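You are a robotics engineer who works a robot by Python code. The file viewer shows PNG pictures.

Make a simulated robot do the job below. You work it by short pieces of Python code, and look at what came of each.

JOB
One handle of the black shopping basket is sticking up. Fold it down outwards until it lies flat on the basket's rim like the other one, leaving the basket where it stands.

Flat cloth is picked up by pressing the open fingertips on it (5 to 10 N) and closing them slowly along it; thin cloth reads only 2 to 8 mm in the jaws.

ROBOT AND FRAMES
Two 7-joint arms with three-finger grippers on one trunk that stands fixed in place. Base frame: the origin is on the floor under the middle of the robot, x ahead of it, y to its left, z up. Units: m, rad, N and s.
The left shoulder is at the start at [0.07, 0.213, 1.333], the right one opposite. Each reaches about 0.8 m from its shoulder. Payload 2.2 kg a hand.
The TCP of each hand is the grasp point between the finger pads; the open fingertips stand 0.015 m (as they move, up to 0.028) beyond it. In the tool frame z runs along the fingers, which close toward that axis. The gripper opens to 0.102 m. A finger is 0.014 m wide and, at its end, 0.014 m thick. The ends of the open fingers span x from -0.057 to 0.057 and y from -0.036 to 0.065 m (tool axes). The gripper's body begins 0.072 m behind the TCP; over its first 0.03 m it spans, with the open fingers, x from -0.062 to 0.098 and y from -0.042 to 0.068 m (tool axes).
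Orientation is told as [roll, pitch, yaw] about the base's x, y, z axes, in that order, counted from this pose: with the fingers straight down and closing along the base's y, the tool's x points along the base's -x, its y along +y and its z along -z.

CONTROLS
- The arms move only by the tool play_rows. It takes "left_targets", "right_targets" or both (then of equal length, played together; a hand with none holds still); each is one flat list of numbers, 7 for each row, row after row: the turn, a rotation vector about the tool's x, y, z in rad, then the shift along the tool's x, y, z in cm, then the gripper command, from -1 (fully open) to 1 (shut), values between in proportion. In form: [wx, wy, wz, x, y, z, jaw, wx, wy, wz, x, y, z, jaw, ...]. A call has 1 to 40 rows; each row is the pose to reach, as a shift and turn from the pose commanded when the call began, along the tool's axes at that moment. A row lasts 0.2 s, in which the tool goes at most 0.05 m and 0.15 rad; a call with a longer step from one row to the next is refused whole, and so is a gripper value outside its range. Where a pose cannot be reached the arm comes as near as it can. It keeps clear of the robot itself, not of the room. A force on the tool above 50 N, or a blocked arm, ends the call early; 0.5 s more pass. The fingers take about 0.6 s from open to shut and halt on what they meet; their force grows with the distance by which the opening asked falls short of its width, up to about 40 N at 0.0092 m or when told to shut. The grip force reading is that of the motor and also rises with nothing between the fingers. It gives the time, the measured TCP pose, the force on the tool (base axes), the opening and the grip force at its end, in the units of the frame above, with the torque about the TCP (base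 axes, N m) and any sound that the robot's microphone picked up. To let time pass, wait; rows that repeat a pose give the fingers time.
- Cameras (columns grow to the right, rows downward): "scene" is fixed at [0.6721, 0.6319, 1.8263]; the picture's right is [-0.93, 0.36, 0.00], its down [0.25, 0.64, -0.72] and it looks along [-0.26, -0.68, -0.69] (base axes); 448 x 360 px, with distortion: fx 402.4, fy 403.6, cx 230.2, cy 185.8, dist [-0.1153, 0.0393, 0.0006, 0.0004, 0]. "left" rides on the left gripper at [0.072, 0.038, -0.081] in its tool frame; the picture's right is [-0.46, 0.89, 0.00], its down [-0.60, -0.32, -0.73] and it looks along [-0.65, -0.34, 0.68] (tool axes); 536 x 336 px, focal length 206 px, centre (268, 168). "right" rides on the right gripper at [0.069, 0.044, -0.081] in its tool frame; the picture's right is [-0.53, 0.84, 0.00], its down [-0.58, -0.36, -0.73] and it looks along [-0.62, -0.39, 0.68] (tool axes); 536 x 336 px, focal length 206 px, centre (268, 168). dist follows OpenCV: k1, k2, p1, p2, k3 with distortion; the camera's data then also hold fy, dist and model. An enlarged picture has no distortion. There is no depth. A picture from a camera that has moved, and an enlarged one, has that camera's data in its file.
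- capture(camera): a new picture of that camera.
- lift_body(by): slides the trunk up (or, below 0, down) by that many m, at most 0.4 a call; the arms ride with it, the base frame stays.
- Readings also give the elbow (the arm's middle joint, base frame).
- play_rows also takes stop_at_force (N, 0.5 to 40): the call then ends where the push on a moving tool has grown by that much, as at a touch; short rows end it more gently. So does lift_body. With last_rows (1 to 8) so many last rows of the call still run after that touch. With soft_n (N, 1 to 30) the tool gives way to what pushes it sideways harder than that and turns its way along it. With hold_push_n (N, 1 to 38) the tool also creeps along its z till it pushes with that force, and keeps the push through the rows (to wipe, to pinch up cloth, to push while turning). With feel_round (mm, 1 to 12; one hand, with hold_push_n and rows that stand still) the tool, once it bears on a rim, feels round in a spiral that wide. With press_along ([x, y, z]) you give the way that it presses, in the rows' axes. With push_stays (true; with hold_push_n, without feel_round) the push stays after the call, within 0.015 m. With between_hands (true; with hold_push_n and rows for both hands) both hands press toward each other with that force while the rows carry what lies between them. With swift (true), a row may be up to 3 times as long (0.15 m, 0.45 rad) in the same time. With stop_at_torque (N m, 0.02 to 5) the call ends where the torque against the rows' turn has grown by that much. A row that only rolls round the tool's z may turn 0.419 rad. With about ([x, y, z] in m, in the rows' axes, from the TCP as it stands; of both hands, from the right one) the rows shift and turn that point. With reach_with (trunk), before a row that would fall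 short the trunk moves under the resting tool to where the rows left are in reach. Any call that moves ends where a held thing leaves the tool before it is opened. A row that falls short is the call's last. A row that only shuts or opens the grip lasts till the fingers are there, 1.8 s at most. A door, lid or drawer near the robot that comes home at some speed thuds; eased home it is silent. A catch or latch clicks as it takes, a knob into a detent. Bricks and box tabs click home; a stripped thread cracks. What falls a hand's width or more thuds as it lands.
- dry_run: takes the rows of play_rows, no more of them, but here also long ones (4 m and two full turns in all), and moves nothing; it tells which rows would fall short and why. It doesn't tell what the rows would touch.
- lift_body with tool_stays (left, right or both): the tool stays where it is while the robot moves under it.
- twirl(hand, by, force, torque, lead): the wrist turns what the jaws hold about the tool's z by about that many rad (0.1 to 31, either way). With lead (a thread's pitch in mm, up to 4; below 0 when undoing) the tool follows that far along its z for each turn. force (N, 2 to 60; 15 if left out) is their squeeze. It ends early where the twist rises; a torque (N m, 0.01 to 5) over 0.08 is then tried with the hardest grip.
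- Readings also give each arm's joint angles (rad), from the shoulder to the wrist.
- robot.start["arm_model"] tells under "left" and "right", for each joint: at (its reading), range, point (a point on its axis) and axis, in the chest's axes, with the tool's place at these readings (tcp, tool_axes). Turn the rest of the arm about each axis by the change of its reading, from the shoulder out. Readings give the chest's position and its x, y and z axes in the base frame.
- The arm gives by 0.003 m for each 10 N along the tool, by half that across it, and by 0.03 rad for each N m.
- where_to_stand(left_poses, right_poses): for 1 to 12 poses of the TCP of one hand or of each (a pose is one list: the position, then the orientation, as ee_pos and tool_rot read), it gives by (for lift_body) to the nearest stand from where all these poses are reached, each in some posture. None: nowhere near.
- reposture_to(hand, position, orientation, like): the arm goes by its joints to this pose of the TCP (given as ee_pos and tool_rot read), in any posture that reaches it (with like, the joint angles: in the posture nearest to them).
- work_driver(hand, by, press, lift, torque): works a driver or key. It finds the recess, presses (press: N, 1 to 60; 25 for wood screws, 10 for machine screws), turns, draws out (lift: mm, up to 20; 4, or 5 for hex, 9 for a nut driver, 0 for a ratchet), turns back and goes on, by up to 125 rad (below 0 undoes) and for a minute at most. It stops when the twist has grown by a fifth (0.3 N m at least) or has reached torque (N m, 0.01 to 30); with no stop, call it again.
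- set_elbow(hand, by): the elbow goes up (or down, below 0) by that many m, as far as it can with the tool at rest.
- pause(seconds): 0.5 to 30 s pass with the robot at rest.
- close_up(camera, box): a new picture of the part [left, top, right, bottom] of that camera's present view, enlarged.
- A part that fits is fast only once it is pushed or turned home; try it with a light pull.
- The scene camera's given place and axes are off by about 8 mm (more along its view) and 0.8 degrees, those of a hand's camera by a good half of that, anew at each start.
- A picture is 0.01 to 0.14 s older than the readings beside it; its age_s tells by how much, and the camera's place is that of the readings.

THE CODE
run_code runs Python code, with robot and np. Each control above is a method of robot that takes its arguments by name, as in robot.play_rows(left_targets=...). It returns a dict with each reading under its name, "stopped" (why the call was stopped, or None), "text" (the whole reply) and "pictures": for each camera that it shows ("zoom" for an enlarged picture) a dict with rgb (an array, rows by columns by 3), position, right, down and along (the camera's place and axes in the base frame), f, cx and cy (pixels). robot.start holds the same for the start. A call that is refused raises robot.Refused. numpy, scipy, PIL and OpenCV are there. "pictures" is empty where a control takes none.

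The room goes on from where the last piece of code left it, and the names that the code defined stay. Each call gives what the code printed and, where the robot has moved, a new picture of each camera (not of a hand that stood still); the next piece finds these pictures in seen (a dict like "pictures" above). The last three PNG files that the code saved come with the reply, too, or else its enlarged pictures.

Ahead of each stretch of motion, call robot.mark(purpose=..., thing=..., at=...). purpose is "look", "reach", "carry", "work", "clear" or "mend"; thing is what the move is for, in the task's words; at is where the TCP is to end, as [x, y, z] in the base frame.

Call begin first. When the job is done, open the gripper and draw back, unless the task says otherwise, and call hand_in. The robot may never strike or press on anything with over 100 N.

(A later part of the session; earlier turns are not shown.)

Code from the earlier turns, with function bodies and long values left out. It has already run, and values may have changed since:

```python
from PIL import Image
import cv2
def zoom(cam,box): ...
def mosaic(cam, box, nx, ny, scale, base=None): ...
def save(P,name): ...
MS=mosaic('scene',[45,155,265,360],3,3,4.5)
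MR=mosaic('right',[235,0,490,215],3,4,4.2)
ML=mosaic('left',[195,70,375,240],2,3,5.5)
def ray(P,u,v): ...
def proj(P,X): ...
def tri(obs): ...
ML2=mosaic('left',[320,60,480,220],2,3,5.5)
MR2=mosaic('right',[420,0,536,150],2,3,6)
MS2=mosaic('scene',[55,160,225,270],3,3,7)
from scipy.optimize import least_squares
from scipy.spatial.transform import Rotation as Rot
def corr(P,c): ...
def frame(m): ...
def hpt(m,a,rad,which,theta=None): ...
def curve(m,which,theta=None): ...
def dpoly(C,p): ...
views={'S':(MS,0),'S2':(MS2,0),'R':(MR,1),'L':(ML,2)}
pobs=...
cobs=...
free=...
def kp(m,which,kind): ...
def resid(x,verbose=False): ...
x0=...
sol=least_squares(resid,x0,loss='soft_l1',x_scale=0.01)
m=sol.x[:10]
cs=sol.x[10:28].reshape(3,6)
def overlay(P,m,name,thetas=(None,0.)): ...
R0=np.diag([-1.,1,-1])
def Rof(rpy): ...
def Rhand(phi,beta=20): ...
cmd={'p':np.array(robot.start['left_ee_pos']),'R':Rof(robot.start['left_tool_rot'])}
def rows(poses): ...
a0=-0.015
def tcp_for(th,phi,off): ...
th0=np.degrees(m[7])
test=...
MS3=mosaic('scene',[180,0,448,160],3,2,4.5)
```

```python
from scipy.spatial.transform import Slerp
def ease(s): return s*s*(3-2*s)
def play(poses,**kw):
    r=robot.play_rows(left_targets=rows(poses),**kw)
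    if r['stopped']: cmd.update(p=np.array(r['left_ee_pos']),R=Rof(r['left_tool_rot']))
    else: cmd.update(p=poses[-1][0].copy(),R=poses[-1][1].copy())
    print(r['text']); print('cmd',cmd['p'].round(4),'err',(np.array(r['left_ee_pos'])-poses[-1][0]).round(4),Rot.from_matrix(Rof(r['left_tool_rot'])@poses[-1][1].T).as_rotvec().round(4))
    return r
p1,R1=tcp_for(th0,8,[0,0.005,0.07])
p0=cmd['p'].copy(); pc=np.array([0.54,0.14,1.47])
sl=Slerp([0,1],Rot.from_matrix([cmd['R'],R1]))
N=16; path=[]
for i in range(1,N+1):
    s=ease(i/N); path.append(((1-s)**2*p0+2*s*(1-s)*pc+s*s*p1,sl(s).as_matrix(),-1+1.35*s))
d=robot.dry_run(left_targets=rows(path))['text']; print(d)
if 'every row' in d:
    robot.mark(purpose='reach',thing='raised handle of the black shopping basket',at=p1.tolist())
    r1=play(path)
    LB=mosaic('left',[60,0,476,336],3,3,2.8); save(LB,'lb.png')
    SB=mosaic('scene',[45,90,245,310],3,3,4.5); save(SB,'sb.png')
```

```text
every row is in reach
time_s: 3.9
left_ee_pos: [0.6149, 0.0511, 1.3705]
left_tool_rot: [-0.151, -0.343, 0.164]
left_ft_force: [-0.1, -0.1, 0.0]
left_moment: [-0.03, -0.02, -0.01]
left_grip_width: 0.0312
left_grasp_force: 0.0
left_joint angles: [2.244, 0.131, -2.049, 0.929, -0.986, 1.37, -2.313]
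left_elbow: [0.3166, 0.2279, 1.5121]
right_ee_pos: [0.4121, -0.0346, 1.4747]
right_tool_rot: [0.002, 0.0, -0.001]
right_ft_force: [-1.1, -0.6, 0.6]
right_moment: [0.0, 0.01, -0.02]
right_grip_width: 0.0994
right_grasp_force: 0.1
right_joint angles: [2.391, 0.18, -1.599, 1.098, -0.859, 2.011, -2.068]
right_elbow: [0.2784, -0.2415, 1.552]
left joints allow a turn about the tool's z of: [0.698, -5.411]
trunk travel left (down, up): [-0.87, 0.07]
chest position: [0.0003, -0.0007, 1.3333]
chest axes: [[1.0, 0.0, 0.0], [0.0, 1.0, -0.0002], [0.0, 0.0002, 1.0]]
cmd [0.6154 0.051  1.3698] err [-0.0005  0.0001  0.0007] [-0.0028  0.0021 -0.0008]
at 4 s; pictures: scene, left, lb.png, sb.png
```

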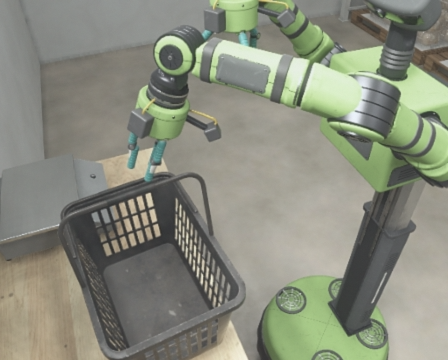

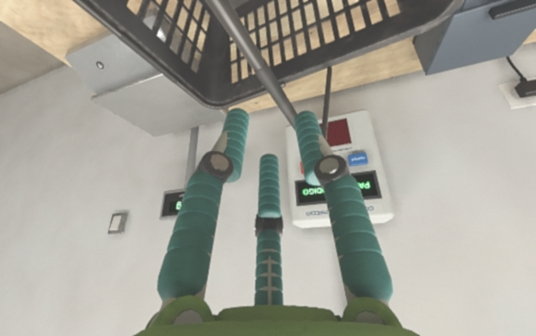

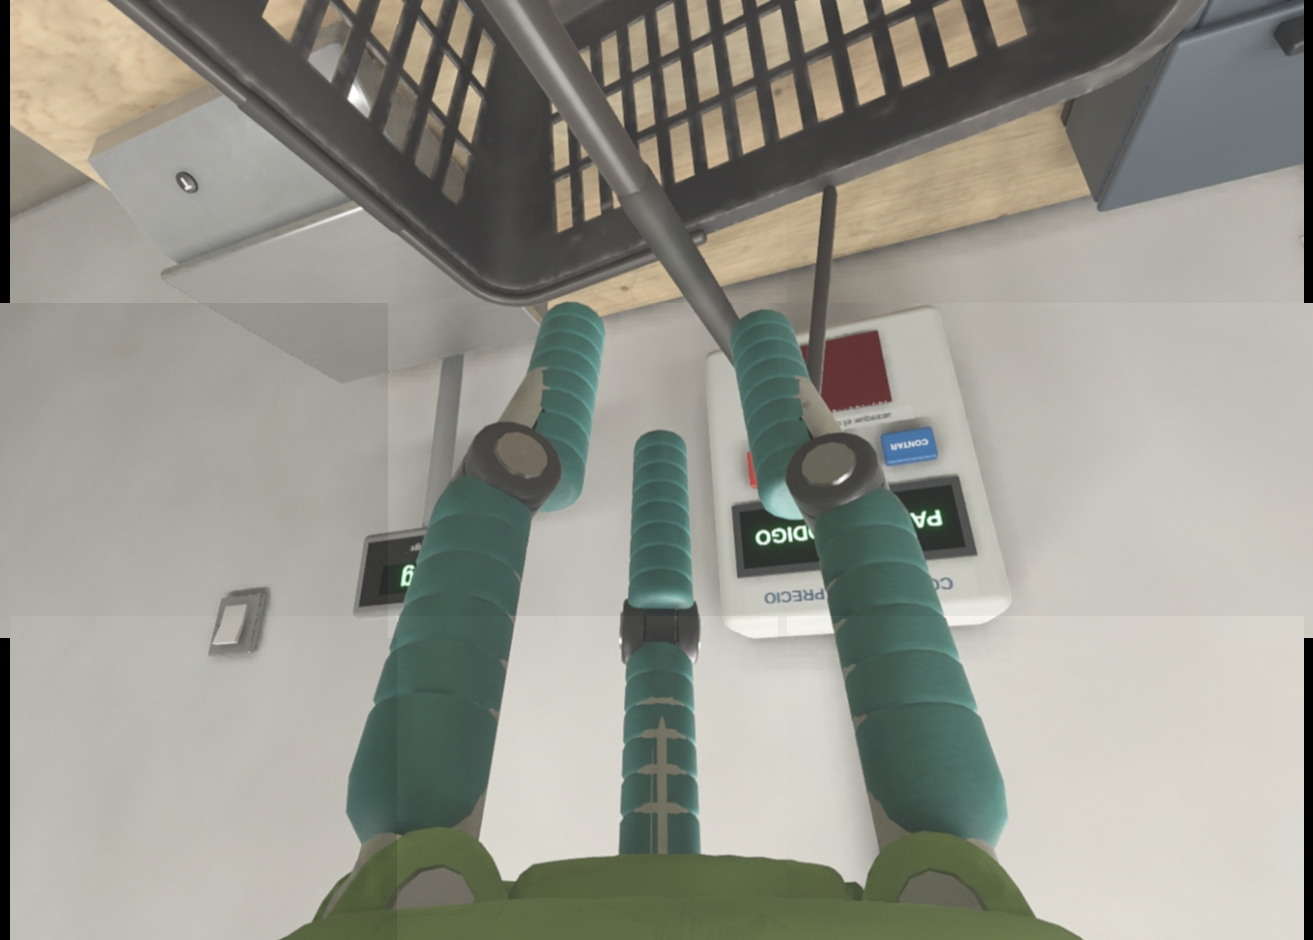

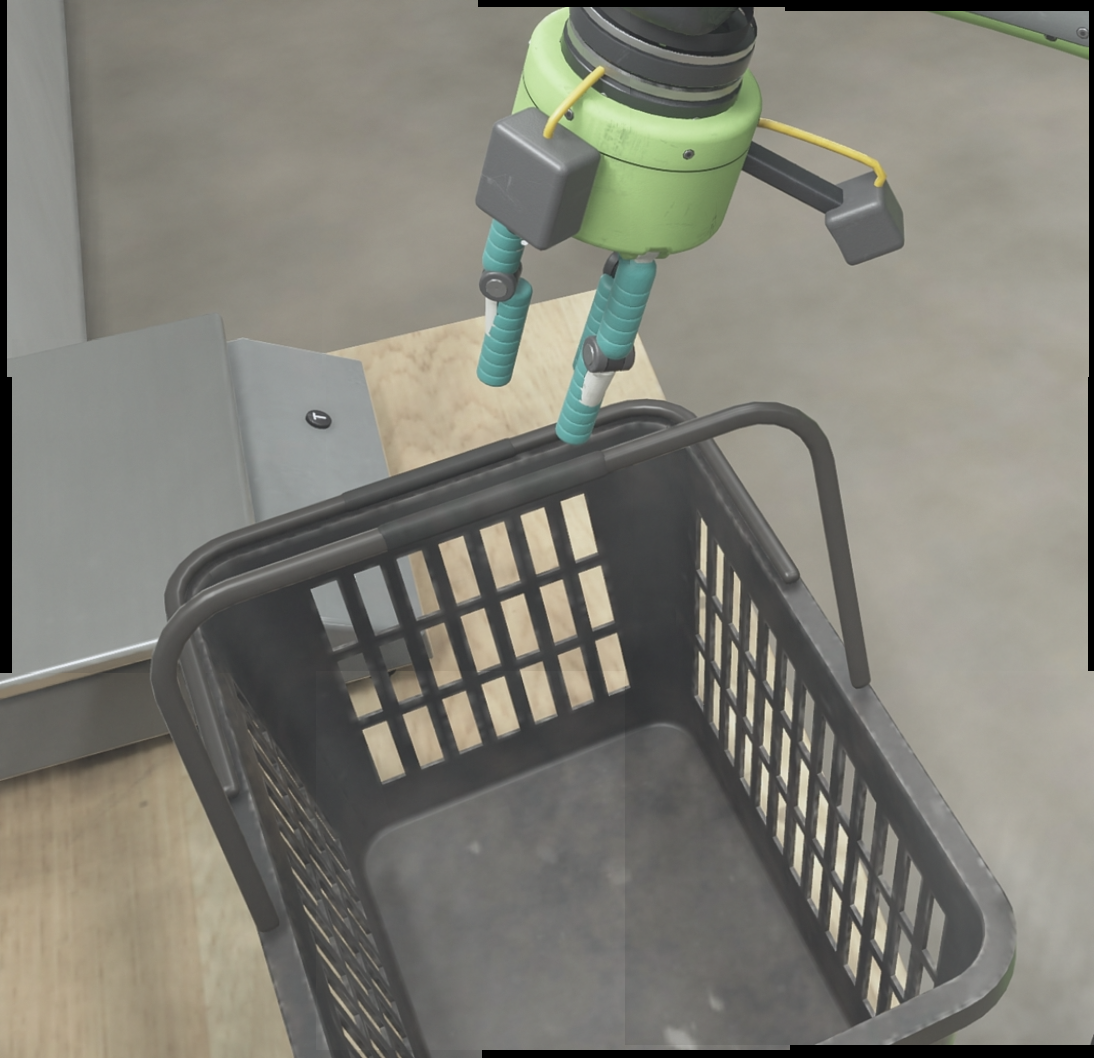

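```python
from scipy.spatial import ConvexHull
def pose(r,h='left'): return np.array(r[h+'_ee_pos']),Rof(r[h+'_tool_rot'])
T0=pose(robot.start);T0r=pose(robot.start,'right');T1=pose(r1)
def corrT(P,c,R): return corr(P,np.r_[R@c[:3],R@c[3:]])
I3=np.eye(3)
views={'S':(MS,0,I3),'S2':(MS2,0,I3),'S3':(MS3,0,I3),'SB':(SB,0,I3),'R':(MR,1,T0r[1]),'L':(ML,2,T0[1]),'L2':(ML2,2,T0[1]),'LB':(LB,2,T1[1])}
def hpt(m,a,rad,which,theta=None):
    A,U,Z=frame(m)
    th=(m[7] if theta is None else theta) if which==0 else np.pi-m[10]
    c=m[:3]-(U*m[8] if which else 0)
    e=U*np.cos(th)+Z*np.sin(th)
    return c+np.multiply.outer(a,A)+np.multiply.outer(rad,e)
tt=np.linspace(0,2*np.pi,32,endpoint=False)
def finger_pts(T,ang,Rf,zt):
    c=Rf*np.array([np.cos(np.radians(ang)),np.sin(np.radians(ang))])
    X=np.concatenate([np.c_[c[0]+r*np.cos(tt),c[1]+r*np.sin(tt),np.full(32,zt-dz)] for r,dz in((0.0045,0),(0.0063,0.0008),(0.007,0.0025),(0.007,0.04))])
    return T[0]+X@T[1].T
def hull(P,X):
    q=proj(P,X);h=ConvexHull(q).vertices;return q[np.r_[h,h[0]]]
fobs=[('SB',T1,210,1,[(493,386),(479,362),(513,369)]),('SB',T1,90,1,[(571,444),(558,420),(593,428)]),
('LB',T1,330,1,[(575,302),(537,335),(603,345)]),('LB',T1,90,1,[(760,310),(733,355),(797,342)]),('LB',T1,210,1,[(660,430),(634,460),(686,460)]),
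('S3',T0r,210,0,[(158,355),(142,335),(174,335)]),('S3',T0r,90,0,[(348,430),(331,410),(366,410)]),
('S3',T0,210,0,[(718,517),(701,495),(741,499)]),('S3',T0,90,0,[(999,623),(981,596),(1026,604)]),('S3',T0,330,0,[(961,459),(946,435),(985,443)]),
('L',T0,210,0,[(434,716),(387,770),(483,770)]),('L2',T0,90,0,[(305,238),(277,365),(437,285)]),('R',T0r,210,0,[(167,839),(128,885),(206,885)]),('R',T0r,90,0,[(580,352),(560,478),(680,380)]),('L',T0r,210,0,[(55,935),(19,965),(79,972)])]
pobs2=[o for o in pobs if not(o[1]==1 and o[2]=='sn' and o[0] in 'RL')]+[('LB',0,'pf',830,192),('LB',1,'pf',700,237),('LB',0,'sn',641,190)]
cobs2=dict(cobs); cobs2[('LB',0)]=[(517,5),(580,101),(690,268),(725,321),(823,265),(816,345)]
cobs2[('LB',1)]=[(300,147),(440,254),(512,299),(580,281),(630,263)]
cobs2[('L',1)]=cobs[('L',1)][2:]
free2=[list(f) for f in free]; free2[0].append(('LB',187,182)); free2[5].append(('LB',1028,34)); free2[6].append(('LB',558,232)); free2[8].append(('LB',459,204))
free2+=[[('L',807,766),('LB',879,331)],[('L',830,855),('LB',891,401)],[('L',854,910),('LB',909,445)],[('R',1020,548),('L',1040,615),('LB',1101,209)]]
NM=11
def resid2(x,verbose=False):
    m=x[:NM];cs=x[NM:NM+18].reshape(3,6);g=x[NM+18:NM+22].reshape(2,2);F=x[NM+22:].reshape(-1,3)
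    V={k:corrT(P,cs[i],R) for k,(P,i,R) in views.items()}
    r=[]
    for v,wh,kind,u,w in pobs2:
        e=(proj(V[v],kp(m,wh,kind))-[u,w]); r+=list(e/2.5)
        if verbose: print(v,wh,kind,e.round(1))
    for (v,wh),ps in cobs2.items():
        Cw=curve(m,wh); Cw=Cw[(Cw-V[v]['position'])@V[v]['along']>0.01]
        C=proj(V[v],Cw); e=[dpoly(C,np.array(p,float)) for p in ps]; r+=list(np.array(e)/3)
        if verbose: print(v,wh,np.round(e,1))
    for X,ob in zip(F,free2):
        for v,u,w in ob:
            e=(proj(V[v],X)-[u,w]); r+=list(e/1.5)
            if verbose: print(v,X.round(3),e.round(1))
    for v,T,ang,k,ps in fobs:
        H=hull(V[v],finger_pts(T,ang,*g[k])); e=np.array([dpoly(H,np.array(p,float)) for p in ps]); r+=list(e/2.5)
        if verbose: print('f',v,ang,e.round(1))
    r+=list(cs[0,:3]/0.007)+list(cs[0,3:]/0.012)
    for i in (1,2): r+=list(cs[i,:3]/0.004)+list(cs[i,3:]/0.007)
    r+=list(((g-[[0.0575,0.015],[0.0228,0.027]])/[[0.0007,0.0007],[0.0007,0.002]]).ravel())
    return np.array(r)
x0=np.r_[m[:10],0.,np.zeros(18),0.0575,0.015,0.0228,0.027,np.concatenate([tri([(views[v][0],u,w) for v,u,w in ob])[0] for ob in free2])]
x0[NM:NM+6]=cs[0]
for i,T in((1,T0r),(2,T0)): x0[NM+6*i:NM+6*i+6]=np.r_[T[1].T@cs[i,:3],T[1].T@cs[i,3:]]
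sol2=least_squares(resid2,x0,loss='soft_l1',x_scale=0.01,max_nfev=60)
resid2(sol2.x,True)
m=sol2.x[:NM];cs2=sol2.x[NM:NM+18].reshape(3,6);g=sol2.x[NM+18:NM+22]
print(m.round(4),np.degrees(m[[3,7,10]]));print(cs2.round(4));print(g)
print(np.sqrt(np.diag(np.linalg.inv(sol2.jac.T@sol2.jac)))[:NM].round(4))
print(hpt(m,0.,m[5],0),hpt(m,0.,m[5],0,m[10]))
```

```text
S2 0 pn [0.8 2.1]
R 0 pn [-1.7  3.7]
L 0 pn [-1.3 -0.2]
S 0 pf [-0.4  3.6]
L 0 pf [-0.1 -2. ]
S2 1 pn [ 1.1 -3.1]
R 1 pn [ 1.3 -0.1]
L 1 pn [ 1.2 -0.5]
S2 1 pf [-4.5 -0.3]
R 1 pf [-0.2  0.5]
L 1 pf [ 1.5 -0.2]
S2 0 sf [ 0.5 -1.5]
S2 0 sn [-4.3  0.9]
L 0 sf [ 0.6 -2.7]
S2 1 sn [-0.3 -1.3]
S2 1 sf [0.1 2. ]
LB 0 pf [-1.2 -1.2]
LB 1 pf [1.6 0.9]
LB 0 sn [-7.5 -7. ]
S2 0 [-2.2 -0.4  2.2 -0.  -0.2 -2.3 -0.4 -2.4 -2.6  1.  -5.4  2.   2.8]
S2 1 [-1.8  0.1 -0.3 -2.8 -1.9  0.5  3.9  1.7  0.6]
R 0 [-0.   2.   2.3  4.3  0.5  2. ]
R 1 [ 4.7  7.   5.4 -1.6  1.3 -2.8 -4.8 -1.2  3.3 -0.1]
L 0 [-1.5 -0.1  0.2  6.   2.3 -0.4  0.8  0.5 -0.9 -0.1]
L 1 [-2.9  2.1  2.2 -1.7  0.4 -2.1]
LB 0 [ 1.5  0.6 -1.4 -2.1  0.2 -0.3]
LB 1 [ 1.9 -4.5  0.2 -0.3 -0.4]
S [ 0.747 -0.443  0.966] [-0.5 -0.5]
L [ 0.747 -0.443  0.966] [ 1.1 -0.5]
LB [ 0.747 -0.443  0.966] [-0.7 -0.2]
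R [ 0.531 -0.039  0.901] [-0.9 -0.4]
L [ 0.531 -0.039  0.901] [0.9 0.5]
R [ 0.532 -0.231  0.897] [-0.8 -0.3]
L [ 0.532 -0.231  0.897] [0.7 0.3]
R [0.532 0.113 0.899] [-0.2 -0.1]
L [0.532 0.113 0.899] [0.2 0.2]
R [0.751 0.208 0.942] [-0.4 -0.4]
L [0.751 0.208 0.942] [0.4 0.5]
R [0.769 0.21  1.097] [0.3 0.8]
L [0.769 0.21  1.097] [-0.6 -1. ]
LB [0.769 0.21  1.097] [0.3 0.1]
R [ 0.804 -0.087  1.097] [-0.1 -1. ]
L [ 0.804 -0.087  1.097] [-0.  -0.2]
LB [ 0.804 -0.087  1.097] [-0.   1.2]
R [ 0.789 -0.092  0.939] [-0.8 -0.7]
L [ 0.789 -0.092  0.939] [0.7 0.7]
S2 [ 0.757 -0.139  1.097] [0.2 0.4]
R [ 0.757 -0.139  1.097] [1.3 0.6]
L [ 0.757 -0.139  1.097] [-2.1 -0.9]
LB [ 0.757 -0.139  1.097] [-0.2  1. ]
L [1.026 0.137 1.097] [0.1 0.3]
LB [1.026 0.137 1.097] [-0.1 -0.3]
L [1.035 0.136 1.169] [-0.  -0.5]
LB [1.035 0.136 1.169] [0.  0.6]
L [1.032 0.144 1.216] [ 0.  -0.3]
LB [1.032 0.144 1.216] [-0.   0.4]
R [1.017 0.334 1.025] [0.4 0.1]
L [1.017 0.334 1.025] [0.2 0.5]
LB [1.017 0.334 1.025] [-0.9 -1. ]
f SB 210 [ 0.4 -0.3  1.9]
f SB 90 [-0.2 -0.6  1.1]
f LB 330 [ 0.  -4.2  5.1]
f LB 90 [-0.4 -2.5  4.7]
f LB 210 [ 0.7 -2.4  4.9]
f S3 210 [ 4.8  1.3 -0.1]
f S3 90 [ 3.7 -1.2  1.6]
f S3 210 [ 0.5  4.7 -3. ]
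f S3 90 [ 0.3 -0.8  2.4]
f S3 330 [-0.8  0.9  0.4]
f L 210 [ 1.5  2.  -2.9]
f L2 90 [-0.   1.2 -0.9]
f R 210 [ 6.6  0.3 -0.8]
f R 90 [-1.   1.7  1.1]
f L 210 [-146.5 -101.8 -135.9]
[ 0.6524  0.0844  1.1373  0.1147  0.1444  0.1672  0.0375  1.7691  0.0822
  0.047  -0.0149] [  6.57388261 101.3645589   -0.85242568]
[[-0.0004 -0.0126 -0.003  -0.009  -0.0087 -0.0029]
 [-0.0051  0.0011  0.0064  0.0061  0.0004 -0.0007]
 [ 0.0029 -0.0001 -0.002   0.0042 -0.0051 -0.0009]]
[0.05863202 0.01507124 0.02367495 0.02614757]
[0.0007 0.0011 0.0013 0.0022 0.0004 0.0009 0.0014 0.0062 0.0008 0.0005
 0.0061]
[0.65619889 0.05169849 1.30124899] [0.63328571 0.25052507 1.13482808]
at 4 s; pictures: none, as the robot has not moved
```

```python
fobs=fobs[:-1]
sol2=least_squares(resid2,sol2.x,loss='soft_l1',x_scale=0.01,max_nfev=30)
m=sol2.x[:NM];cs2=sol2.x[NM:NM+18].reshape(3,6);g=sol2.x[NM+18:NM+22]
print(m.round(4),np.degrees(m[[3,7,10]]),g);print(hpt(m,0.,m[5],0),hpt(m,0.,m[5],0,m[10]))
assert np.linalg.norm(hpt(m,0.,m[5],0)-[0.6562,0.0517,1.3012])<0.003
th0=np.degrees(m[7])
p2,R2=tcp_for(th0,8,[0,0.0055,0.020])
p0=cmd['p'].copy(); sl=Slerp([0,1],Rot.from_matrix([cmd['R'],R2]))
N=7; path=[(p0+(p2-p0)*ease(i/N),sl(ease(i/N)).as_matrix(),0.35) for i in range(1,N+1)]
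robot.mark(purpose='reach',thing='raised handle of the black shopping basket',at=p2.tolist())
r2=play(path)
LC=mosaic('left',[150,0,400,220],2,3,4); SC=mosaic('scene',[55,120,235,270],3,3,6)
overlay(corrT(LC,cs2[2],pose(r2)[1]),m,'lc.png',thetas=(None,)); overlay(corr(SC,cs2[0]),m,'sc.png',thetas=(None,))
```

```text
[ 0.6529  0.086   1.137   0.1142  0.1445  0.1673  0.0375  1.7759  0.0821
  0.0469 -0.0213] [  6.54341386 101.7517419   -1.21774344] [0.05828622 0.01473716 0.02361131 0.02630994]
[0.65676854 0.0521365  1.30082711] [0.63382157 0.2521917  1.13345304]
time_s: 5.7
left_ee_pos: [0.6344, 0.0469, 1.3201]
left_tool_rot: [-0.151, -0.343, 0.164]
left_ft_force: [-0.2, 0.2, -0.6]
left_moment: [0.01, 0.03, 0.02]
left_grip_width: 0.0312
left_grasp_force: 0.1
left_joint angles: [2.15, 0.122, -2.066, 0.937, -1.035, 1.278, -2.3]
left_elbow: [0.3288, 0.2252, 1.4866]
right_ee_pos: [0.4122, -0.0349, 1.4747]
right_tool_rot: [0.002, 0.0, -0.001]
right_ft_force: [0.1, 0.2, 1.0]
right_moment: [-0.01, 0.0, 0.0]
right_grip_width: 0.0994
right_grasp_force: 0.0
right_joint angles: [2.391, 0.18, -1.599, 1.098, -0.859, 2.011, -2.068]
right_elbow: [0.2784, -0.2415, 1.552]
left joints allow a turn about the tool's z of: [0.698, -5.411]
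trunk travel left (down, up): [-0.87, 0.07]
chest position: [0.0003, -0.0009, 1.3333]
chest axes: [[1.0, 0.0, 0.0], [0.0, 1.0, 0.0], [0.0, 0.0, 1.0]]
cmd [0.6354 0.0468 1.3202] err [-0.001   0.0001 -0.0001] [-0.0028  0.0021 -0.0017]
at 6 s; pictures: scene, left, lc.png, sc.png
```

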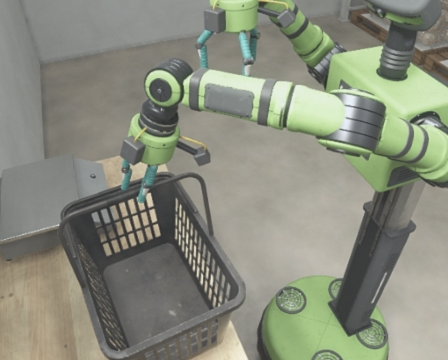

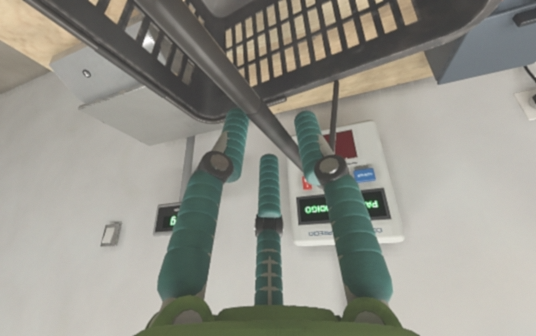

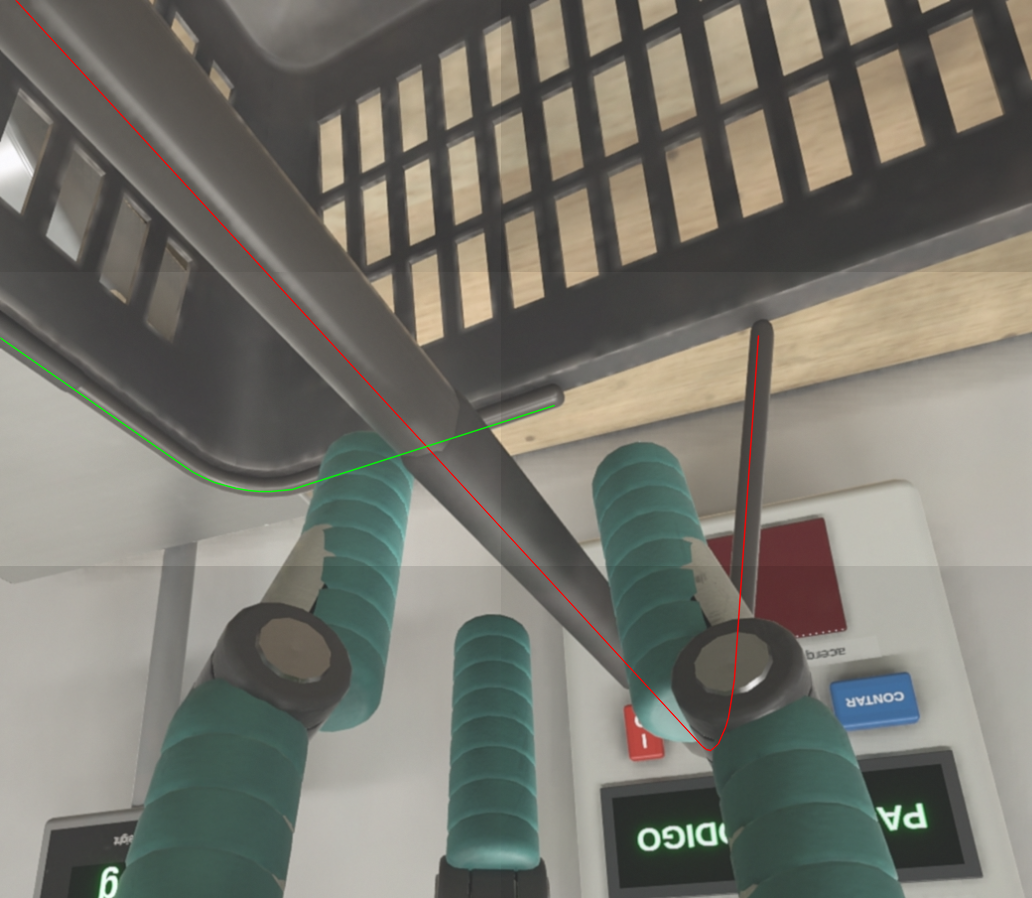

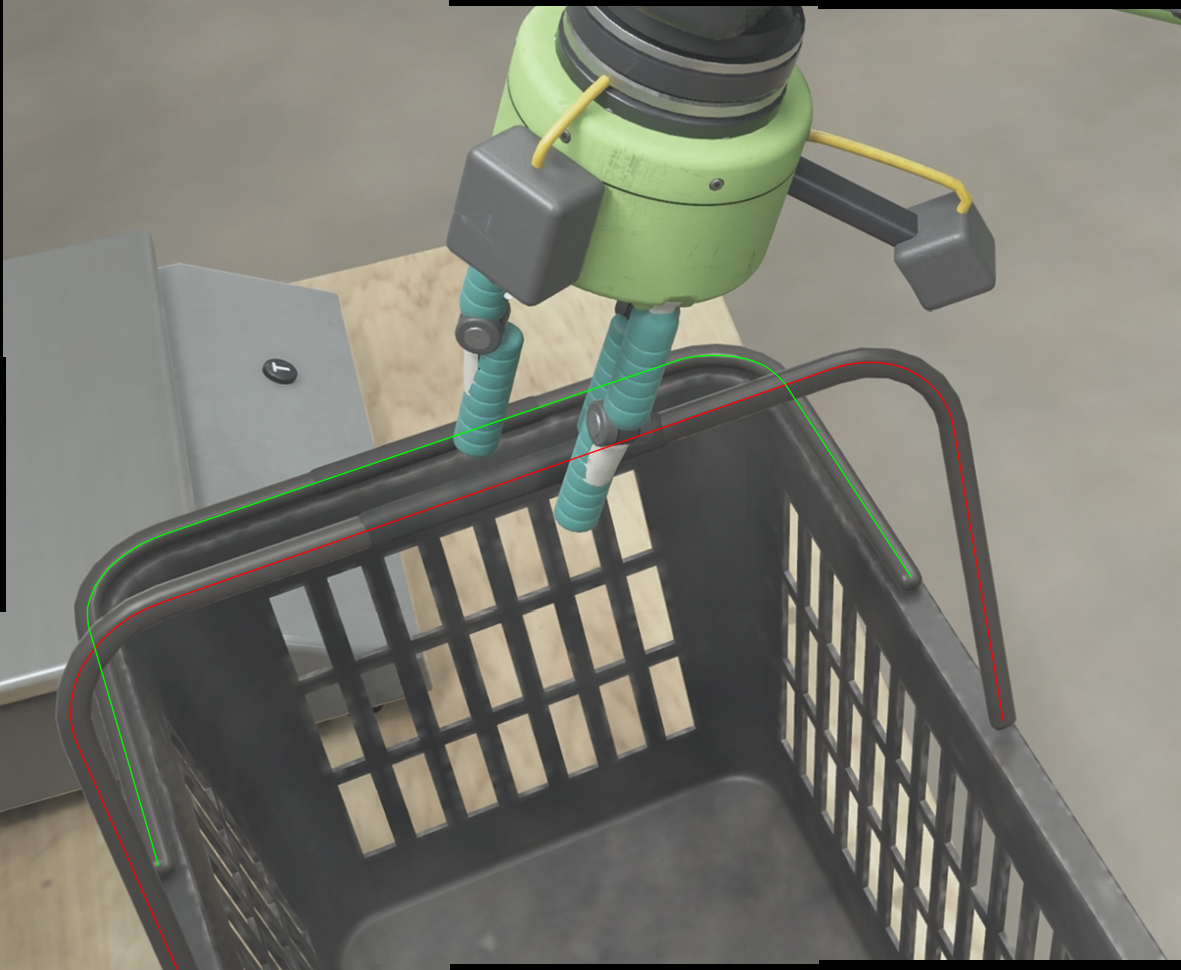

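```python
N=16; path=[]
for i in range(1,N+1):
    s=ease(i/N)
    path.append((*tcp_for(th0+(55-th0)*s,8+22*s,[0,0.0055-0.0045*s,0.020+0.001*s]),0.35))
d=robot.dry_run(left_targets=rows(path))['text']; print(d)
assert 'every row' in d
robot.mark(purpose='work',thing='raised handle of the black shopping basket',at=path[-1][0].tolist())
r3=play(path)
LD=mosaic('left',[150,0,400,220],2,3,4); SD=mosaic('scene',[45,140,265,360],3,3,4.5)
overlay(corrT(LD,cs2[2],pose(r3)[1]),m,'ld.png',thetas=(np.radians(55),)); overlay(corr(SD,cs2[0]),m,'sd.png',thetas=(np.radians(55),))
```

```text
every row is in reach
time_s: 9.2
left_ee_pos: [0.6183, 0.1889, 1.2914]
left_tool_rot: [-0.554, -0.303, 0.294]
left_ft_force: [-0.1, 0.0, 0.5]
left_moment: [0.01, 0.02, 0.01]
left_grip_width: 0.0312
left_grasp_force: 0.0
left_joint angles: [2.135, 0.737, -2.046, 1.361, -0.953, 0.997, -2.463]
left_elbow: [0.2799, 0.3952, 1.4462]
right_ee_pos: [0.4121, -0.0346, 1.4747]
right_tool_rot: [0.002, 0.0, -0.001]
right_ft_force: [-0.5, -0.3, -0.6]
right_moment: [-0.03, -0.01, -0.03]
right_grip_width: 0.0994
right_grasp_force: 0.0
right_joint angles: [2.393, 0.178, -1.599, 1.093, -0.859, 2.012, -2.07]
right_elbow: [0.2757, -0.2369, 1.5516]
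left joints allow a turn about the tool's z of: [0.524, -5.76]
trunk travel left (down, up): [-0.87, 0.07]
chest position: [-0.0007, 0.0, 1.3317]
chest axes: [[1.0, 0.0, 0.0], [0.0, 1.0, -0.0002], [0.0, 0.0002, 1.0]]
cmd [0.6189 0.1878 1.2917] err [-0.0006  0.0011 -0.0003] [-0.0021 -0.003  -0.0011]
at 9 s; pictures: scene, left, ld.png, sd.png
```

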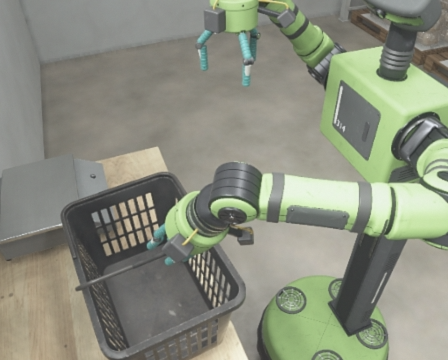

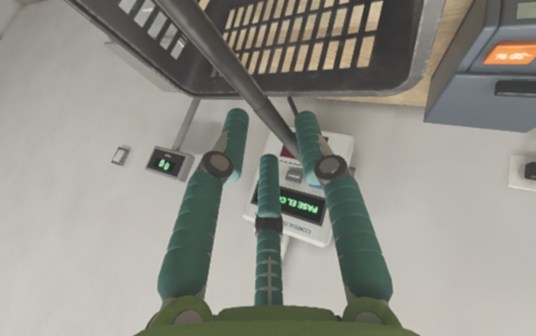

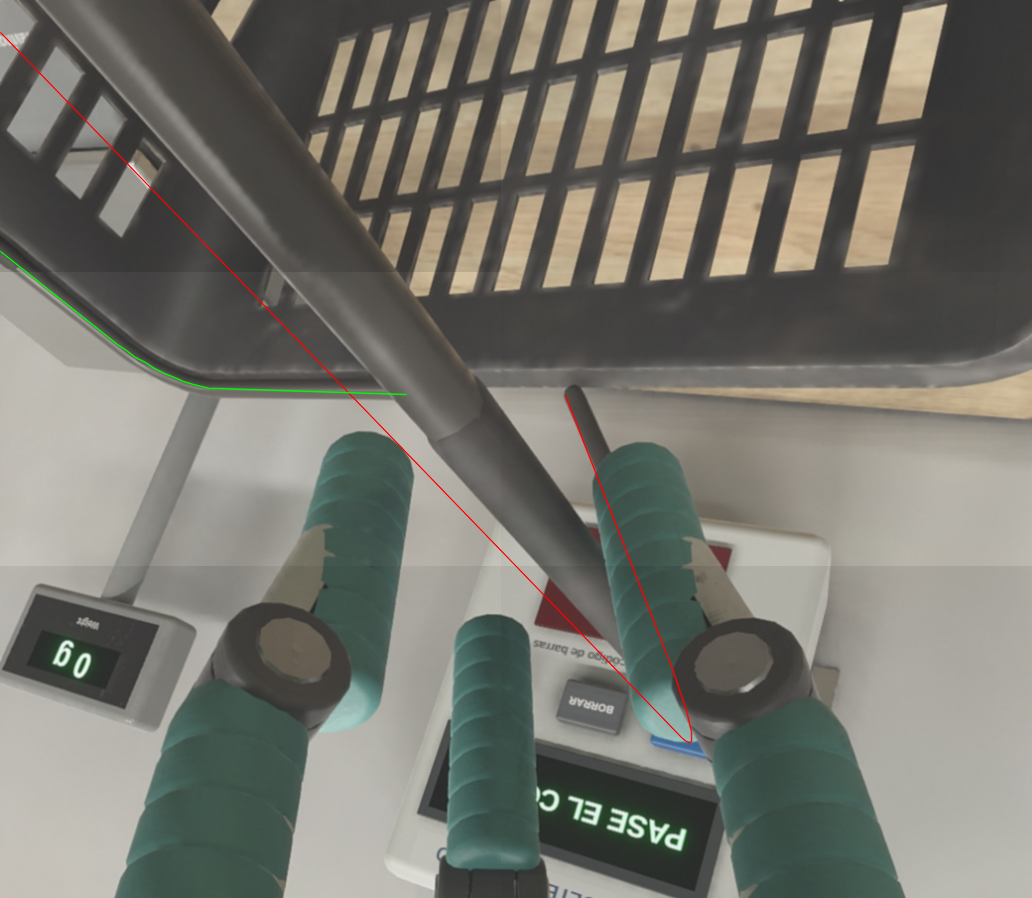

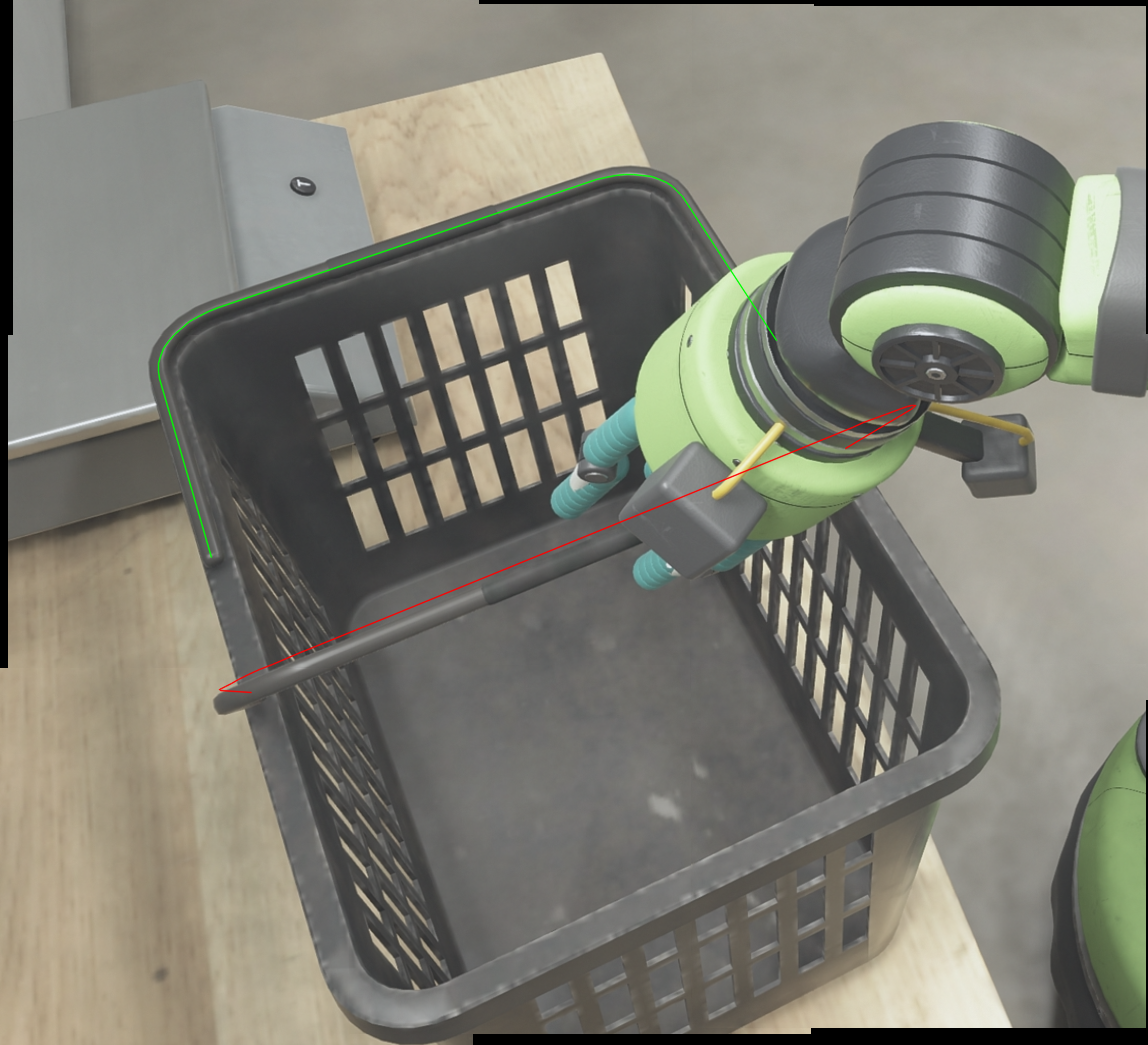

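```python
A,U,Z=frame(m)
def ray2(P,u,v):
    o,d=ray(P,u,v); o=o-m[:3]; o2=np.array([o@U,o@Z]); d2=np.array([d@U,d@Z]); return o2,d2/np.linalg.norm(d2)
def tri2(obs):
    M=[];b=[]
    for P,u,v in obs:
        o,d=ray2(P,u,v); n=np.array([-d[1],d[0]]); M.append(n); b.append(n@o)
    x=np.linalg.lstsq(np.array(M),np.array(b),rcond=None)[0]; return x.round(4),(1000*(np.array(M)@x-b)).round(1)
cS=corr(MS,cs2[0]);cR=corrT(MR,cs2[1],T0r[1]);cL=corrT(ML,cs2[2],T0[1]);T3=pose(r3);cLD=corrT(LD,cs2[2],T3[1]);cSD=corr(SD,cs2[0])
print('inner',tri2([(cR,981,5),(cR,1000,200),(cS,500,884),(cS,700,785),(cS,860,707)]))
print('outer',tri2([(cR,1027,5),(cR,1040,180),(cS,500,914),(cS,700,814),(cS,860,737)]))
b,e=tri2([(cLD,118,0),(cLD,455,412),(cSD,487,595),(cSD,600,549),(cSD,350,652)]); print('bar',b,e,np.hypot(*b),np.degrees(np.arctan2(b[1],b[0])))
X=m[:3]+b[0]*U+b[1]*Z; q=T3[1].T@(X-T3[0]); a=T3[1].T@A; print('tool',q-a*q[0]/a[0])
LE=mosaic('left',[300,0,470,120],2,2,6); 
im=LE['rgb'].copy(); cLE=corrT(LE,cs2[2],T3[1]); overlay(cLE,m,'le.png',thetas=(m[10],))
```

```text
inner (array([ 0.1625, -0.0065]), array([ 0.1, -0.1, -0.8,  0.2,  0.6]))
outer (array([ 0.1753, -0.0045]), array([ 0.3, -0.3, -0.5,  0.4,  0.1]))
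bar [0.0979 0.1284] [ 0.1 -0.1  0.1 -0.  -0.1] 0.16146507362274976 52.67589040416858
tool [0.         0.00591609 0.02836112]
at 9 s; pictures: le.png
```

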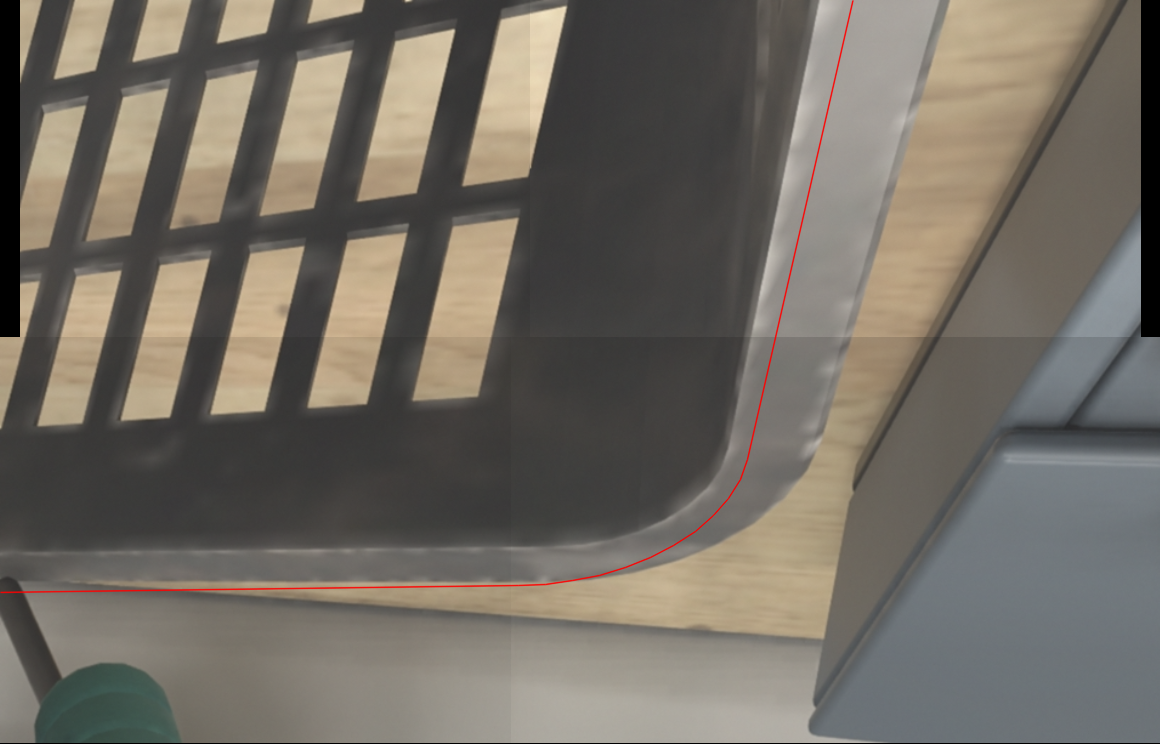

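```python
T2=pose(r2); cLC=corrT(LC,cs2[2],T2[1]); cLB=corrT(LB,cs2[2],T1[1]); cSC=corr(SC,cs2[0])
Xs,e=tri([(cLC,432,424),(cLB,637,185),(corr(MS2,cs2[0]),762,243)]); print(Xs,e,(Xs-m[:3])@A,T2[1].T@(Xs-T2[0]))
asn=(Xs-m[:3])@A
def onA(P,u,v,a):
    o,d=ray(P,u,v); return o+d*(a-(o-m[:3])@A)/(d@A)
for P,T,uv in((cLC,T2,(432,424)),(cLD,T3,(456,411))):
    X=onA(P,*uv,asn); q=T[1].T@(X-T[0]); a=T[1].T@A; b=np.array([(X-m[:3])@U,(X-m[:3])@Z]); print(q-a*q[0]/a[0],np.hypot(*b),np.degrees(np.arctan2(b[1],b[0])))
z1=zoom('left',[215,70,335,170]); 
Image.fromarray(z1['rgb']).resize((1072,672),Image.BICUBIC).save('z1.png')
z2=zoom('scene',[130,220,200,280]); Image.fromarray(z2['rgb']).resize((896,720),Image.BICUBIC).save('z2.png')
print(robot.capture(camera='left')['text'])
print(z1['position'],LD['position'],T3[1].T@(LD['position']-T3[0]),T2[1].T@(LC['position']-T2[0]),T1[1].T@(LB['position']-T1[0]),T0[1].T@(ML['position']-T0[0]))
```

```text
[0.6088 0.0477 1.3007] [np.float64(2.1), np.float64(1.8), np.float64(0.6)] -0.04816163177410773 [0.03018679 0.00638949 0.00896058]
[0.         0.00679849 0.02259712] 0.1644393406082943 101.58532708500083
[0.         0.00899112 0.02073943] 0.1689652557488569 51.94271148313762
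taken
[0.516  0.2352 1.317 ] [0.516  0.2352 1.317 ] [ 0.0730059   0.0367779  -0.08112869] [ 0.07349005  0.03829219 -0.07898785] [ 0.07263827  0.03681528 -0.08028136] [ 0.0732      0.03861998 -0.08003866]
at 9 s; pictures: z1.png, z2.png
```

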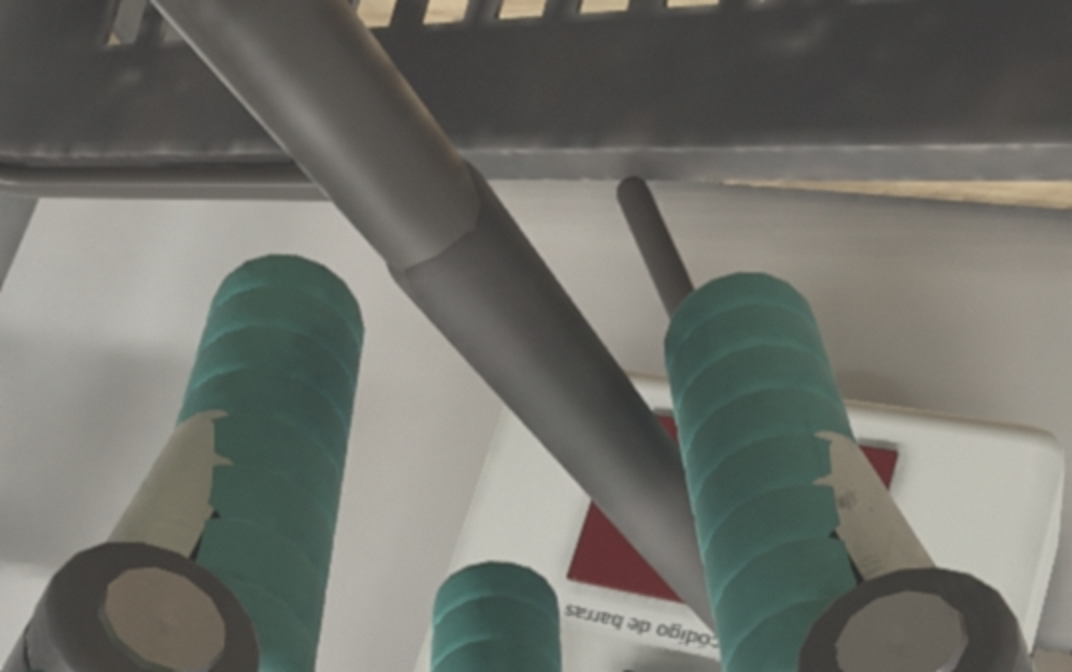

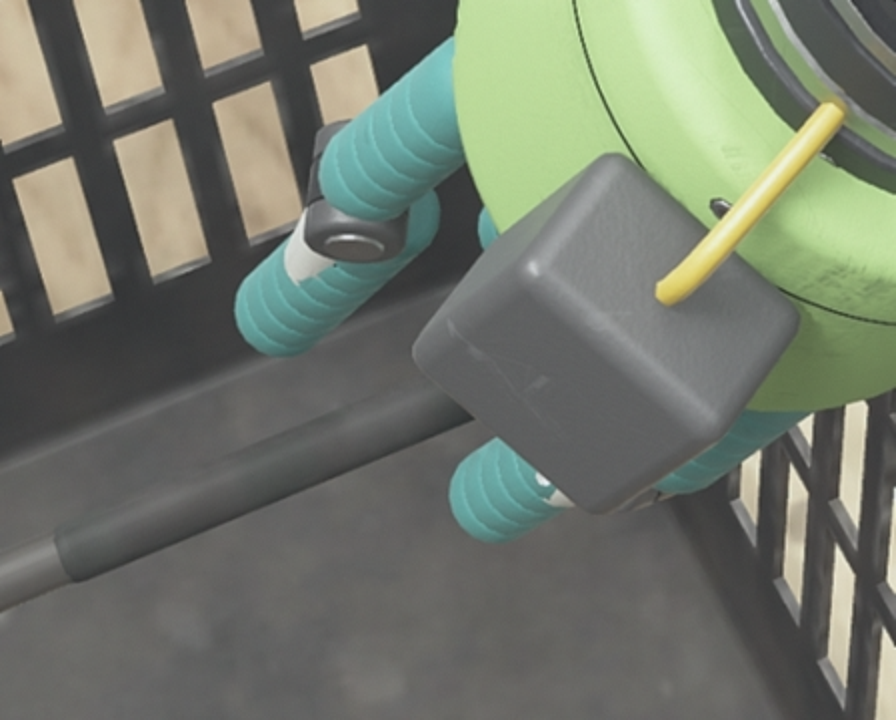

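```python
print('inner',tri2([(cR,981,5),(cR,1000,200),(cS,500,884),(cS,700,785),(cLE,818,0),(cLE,750,335)]))
print('outer',tri2([(cR,1027,5),(cR,1040,180),(cS,500,914),(cS,700,814),(cLE,941,0),(cLE,848,335)]))
from scipy.interpolate import CubicSpline, PchipInterpolator
Et=np.array([0,0.0165,0.0263])
def Euz(p,R):
    X=p+R@Et-m[:3]; return np.array([X@U,X@Z,X@A])
E0=Euz(cmd['p'],cmd['R']); print('E0',E0)
key=[np.r_[E0,30.]]
for th,phi,zb in((44,35,0.018),(35,39.5,0.0155),(26,43,0.014),(17,45,0.014),(11,45,0.014)):
    key.append(np.r_[Euz(*tcp_for(th,phi,[0,0.011,zb]))[:2],E0[2],phi])
for u,z in((0.1625,0.0125),(0.167,0.0088),(0.172,0.0063),(0.177,0.0048),(0.182,0.0048)): key.append(np.r_[u,z,E0[2],45.])
key=np.array(key); S=np.r_[0,np.cumsum(np.linalg.norm(np.diff(key[:,:2],axis=0),axis=1))]
sp=PchipInterpolator(S,key)
v=np.array([.25,.6,.9,1,1,1,1,1,.95,.85,.7,.55,.42,.32,.25,.22,.2,.2,.2,.2,.2,.18,.1]); ss=np.cumsum(v)/v.sum()*S[-1]
def fromE(k):
    R=Rhand(k[3]); return m[:3]+k[0]*U+k[1]*Z+k[2]*A-R@Et,R
path=[(*fromE(sp(s)),0.35) for s in ss]
for s,(p,R,j) in zip(ss,path):
    X=finger_pts((p,R),90,0.0235,0.0263)-m[:3]; u=X@U; z=X@Z
    cl=np.hypot(np.maximum(0,np.maximum(u-0.176,0.162-u)),np.maximum(0,z+0.005)).min()
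    print((sp(s)*[1000,1000,1000,1]).round(1),round(cl*1000,1))
print(robot.dry_run(left_targets=rows(path))['text'])
```

```text
inner (array([ 0.163 , -0.0068]), array([ 0.5,  0.3, -0.1,  0.9, -0.6, -0.8]))
outer (array([ 0.1759, -0.0044]), array([ 0.9,  0.3,  0. ,  0.9, -0.7, -1.2]))
E0 [ 0.10690708  0.12500176 -0.01318729]
[108.8 122.6 -13.2  30.7] 128.2
[113.1 116.8 -13.2  32.4] 121.0
[119.5 108.  -13.2  34.7] 110.4
[126.3  98.1 -13.2  36.9] 98.7
[132.9  88.  -13.2  38.9] 87.0
[138.8  77.5 -13.2  40.7] 75.3
[144.1  66.6 -13.2  42.3] 63.5
[148.9  55.6 -13.2  43.6] 51.8
[153.1  44.9 -13.2  44.7] 40.8
[156.2  35.1 -13.2  45. ] 31.0
[158.2  26.9 -13.2  45. ] 22.8
[159.8  20.5 -13.2  45. ] 16.3
[161.2  15.4 -13.2  45. ] 11.3
[162.8  12.1 -13.2  45. ] 8.0
[165.   10.1 -13.2  45. ] 6.0
[167.3   8.6 -13.2  45. ] 4.5
[169.4   7.4 -13.2  45. ] 3.9
[171.6   6.4 -13.2  45. ] 4.0
[173.9   5.5 -13.2  45. ] 4.5
[176.2   4.9 -13.2  45. ] 5.6
[178.6   4.8 -13.2  45. ] 7.3
[180.8   4.8 -13.2  45. ] 9.0
[182.    4.8 -13.2  45. ] 10.1
every row is in reach
at 9 s; pictures: scene
```

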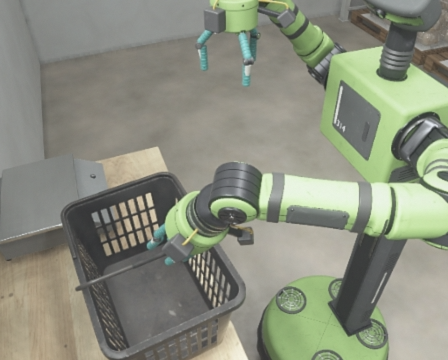

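```python
robot.mark(purpose='work',thing='raised handle of the black shopping basket',at=path[-1][0].tolist())
r4=play(path)
LF=mosaic('left',[100,0,400,220],3,3,3.6); SF=mosaic('scene',[45,155,265,360],3,3,4.5)
overlay(corrT(LF,cs2[2],pose(r4)[1]),m,'lf.png',thetas=(0.,)); overlay(corr(SF,cs2[0]),m,'sf.png',thetas=(0.,))
```

```text
time_s: 14.1
left_ee_pos: [0.6077, 0.2696, 1.1714]
left_tool_rot: [-0.821, -0.241, 0.365]
left_ft_force: [-0.2, -0.1, -0.7]
left_moment: [0.01, 0.02, 0.02]
left_grip_width: 0.0312
left_grasp_force: 0.0
left_joint angles: [1.754, 1.025, -1.922, 1.354, -0.73, 0.819, -2.918]
left_elbow: [0.2483, 0.4566, 1.3576]
right_ee_pos: [0.4122, -0.0347, 1.4747]
right_tool_rot: [0.002, 0.0, -0.001]
right_ft_force: [0.9, -0.1, 0.6]
right_moment: [0.02, -0.02, 0.03]
right_grip_width: 0.0994
right_grasp_force: 0.0
right_joint angles: [2.391, 0.18, -1.599, 1.098, -0.859, 2.011, -2.068]
right_elbow: [0.2744, -0.2373, 1.5518]
left joints allow a turn about the tool's z of: [0.175, -6.283]
trunk travel left (down, up): [-0.87, 0.07]
chest position: [0.0002, -0.0002, 1.3329]
chest axes: [[1.0, 0.0, 0.0], [0.0, 1.0, -0.0001], [0.0, 0.0001, 1.0]]
cmd [0.6094 0.2701 1.171 ] err [-0.0017 -0.0005  0.0004] [-0.0053  0.0015 -0.0022]
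at 14 s; pictures: scene, left, lf.png, sf.png
```

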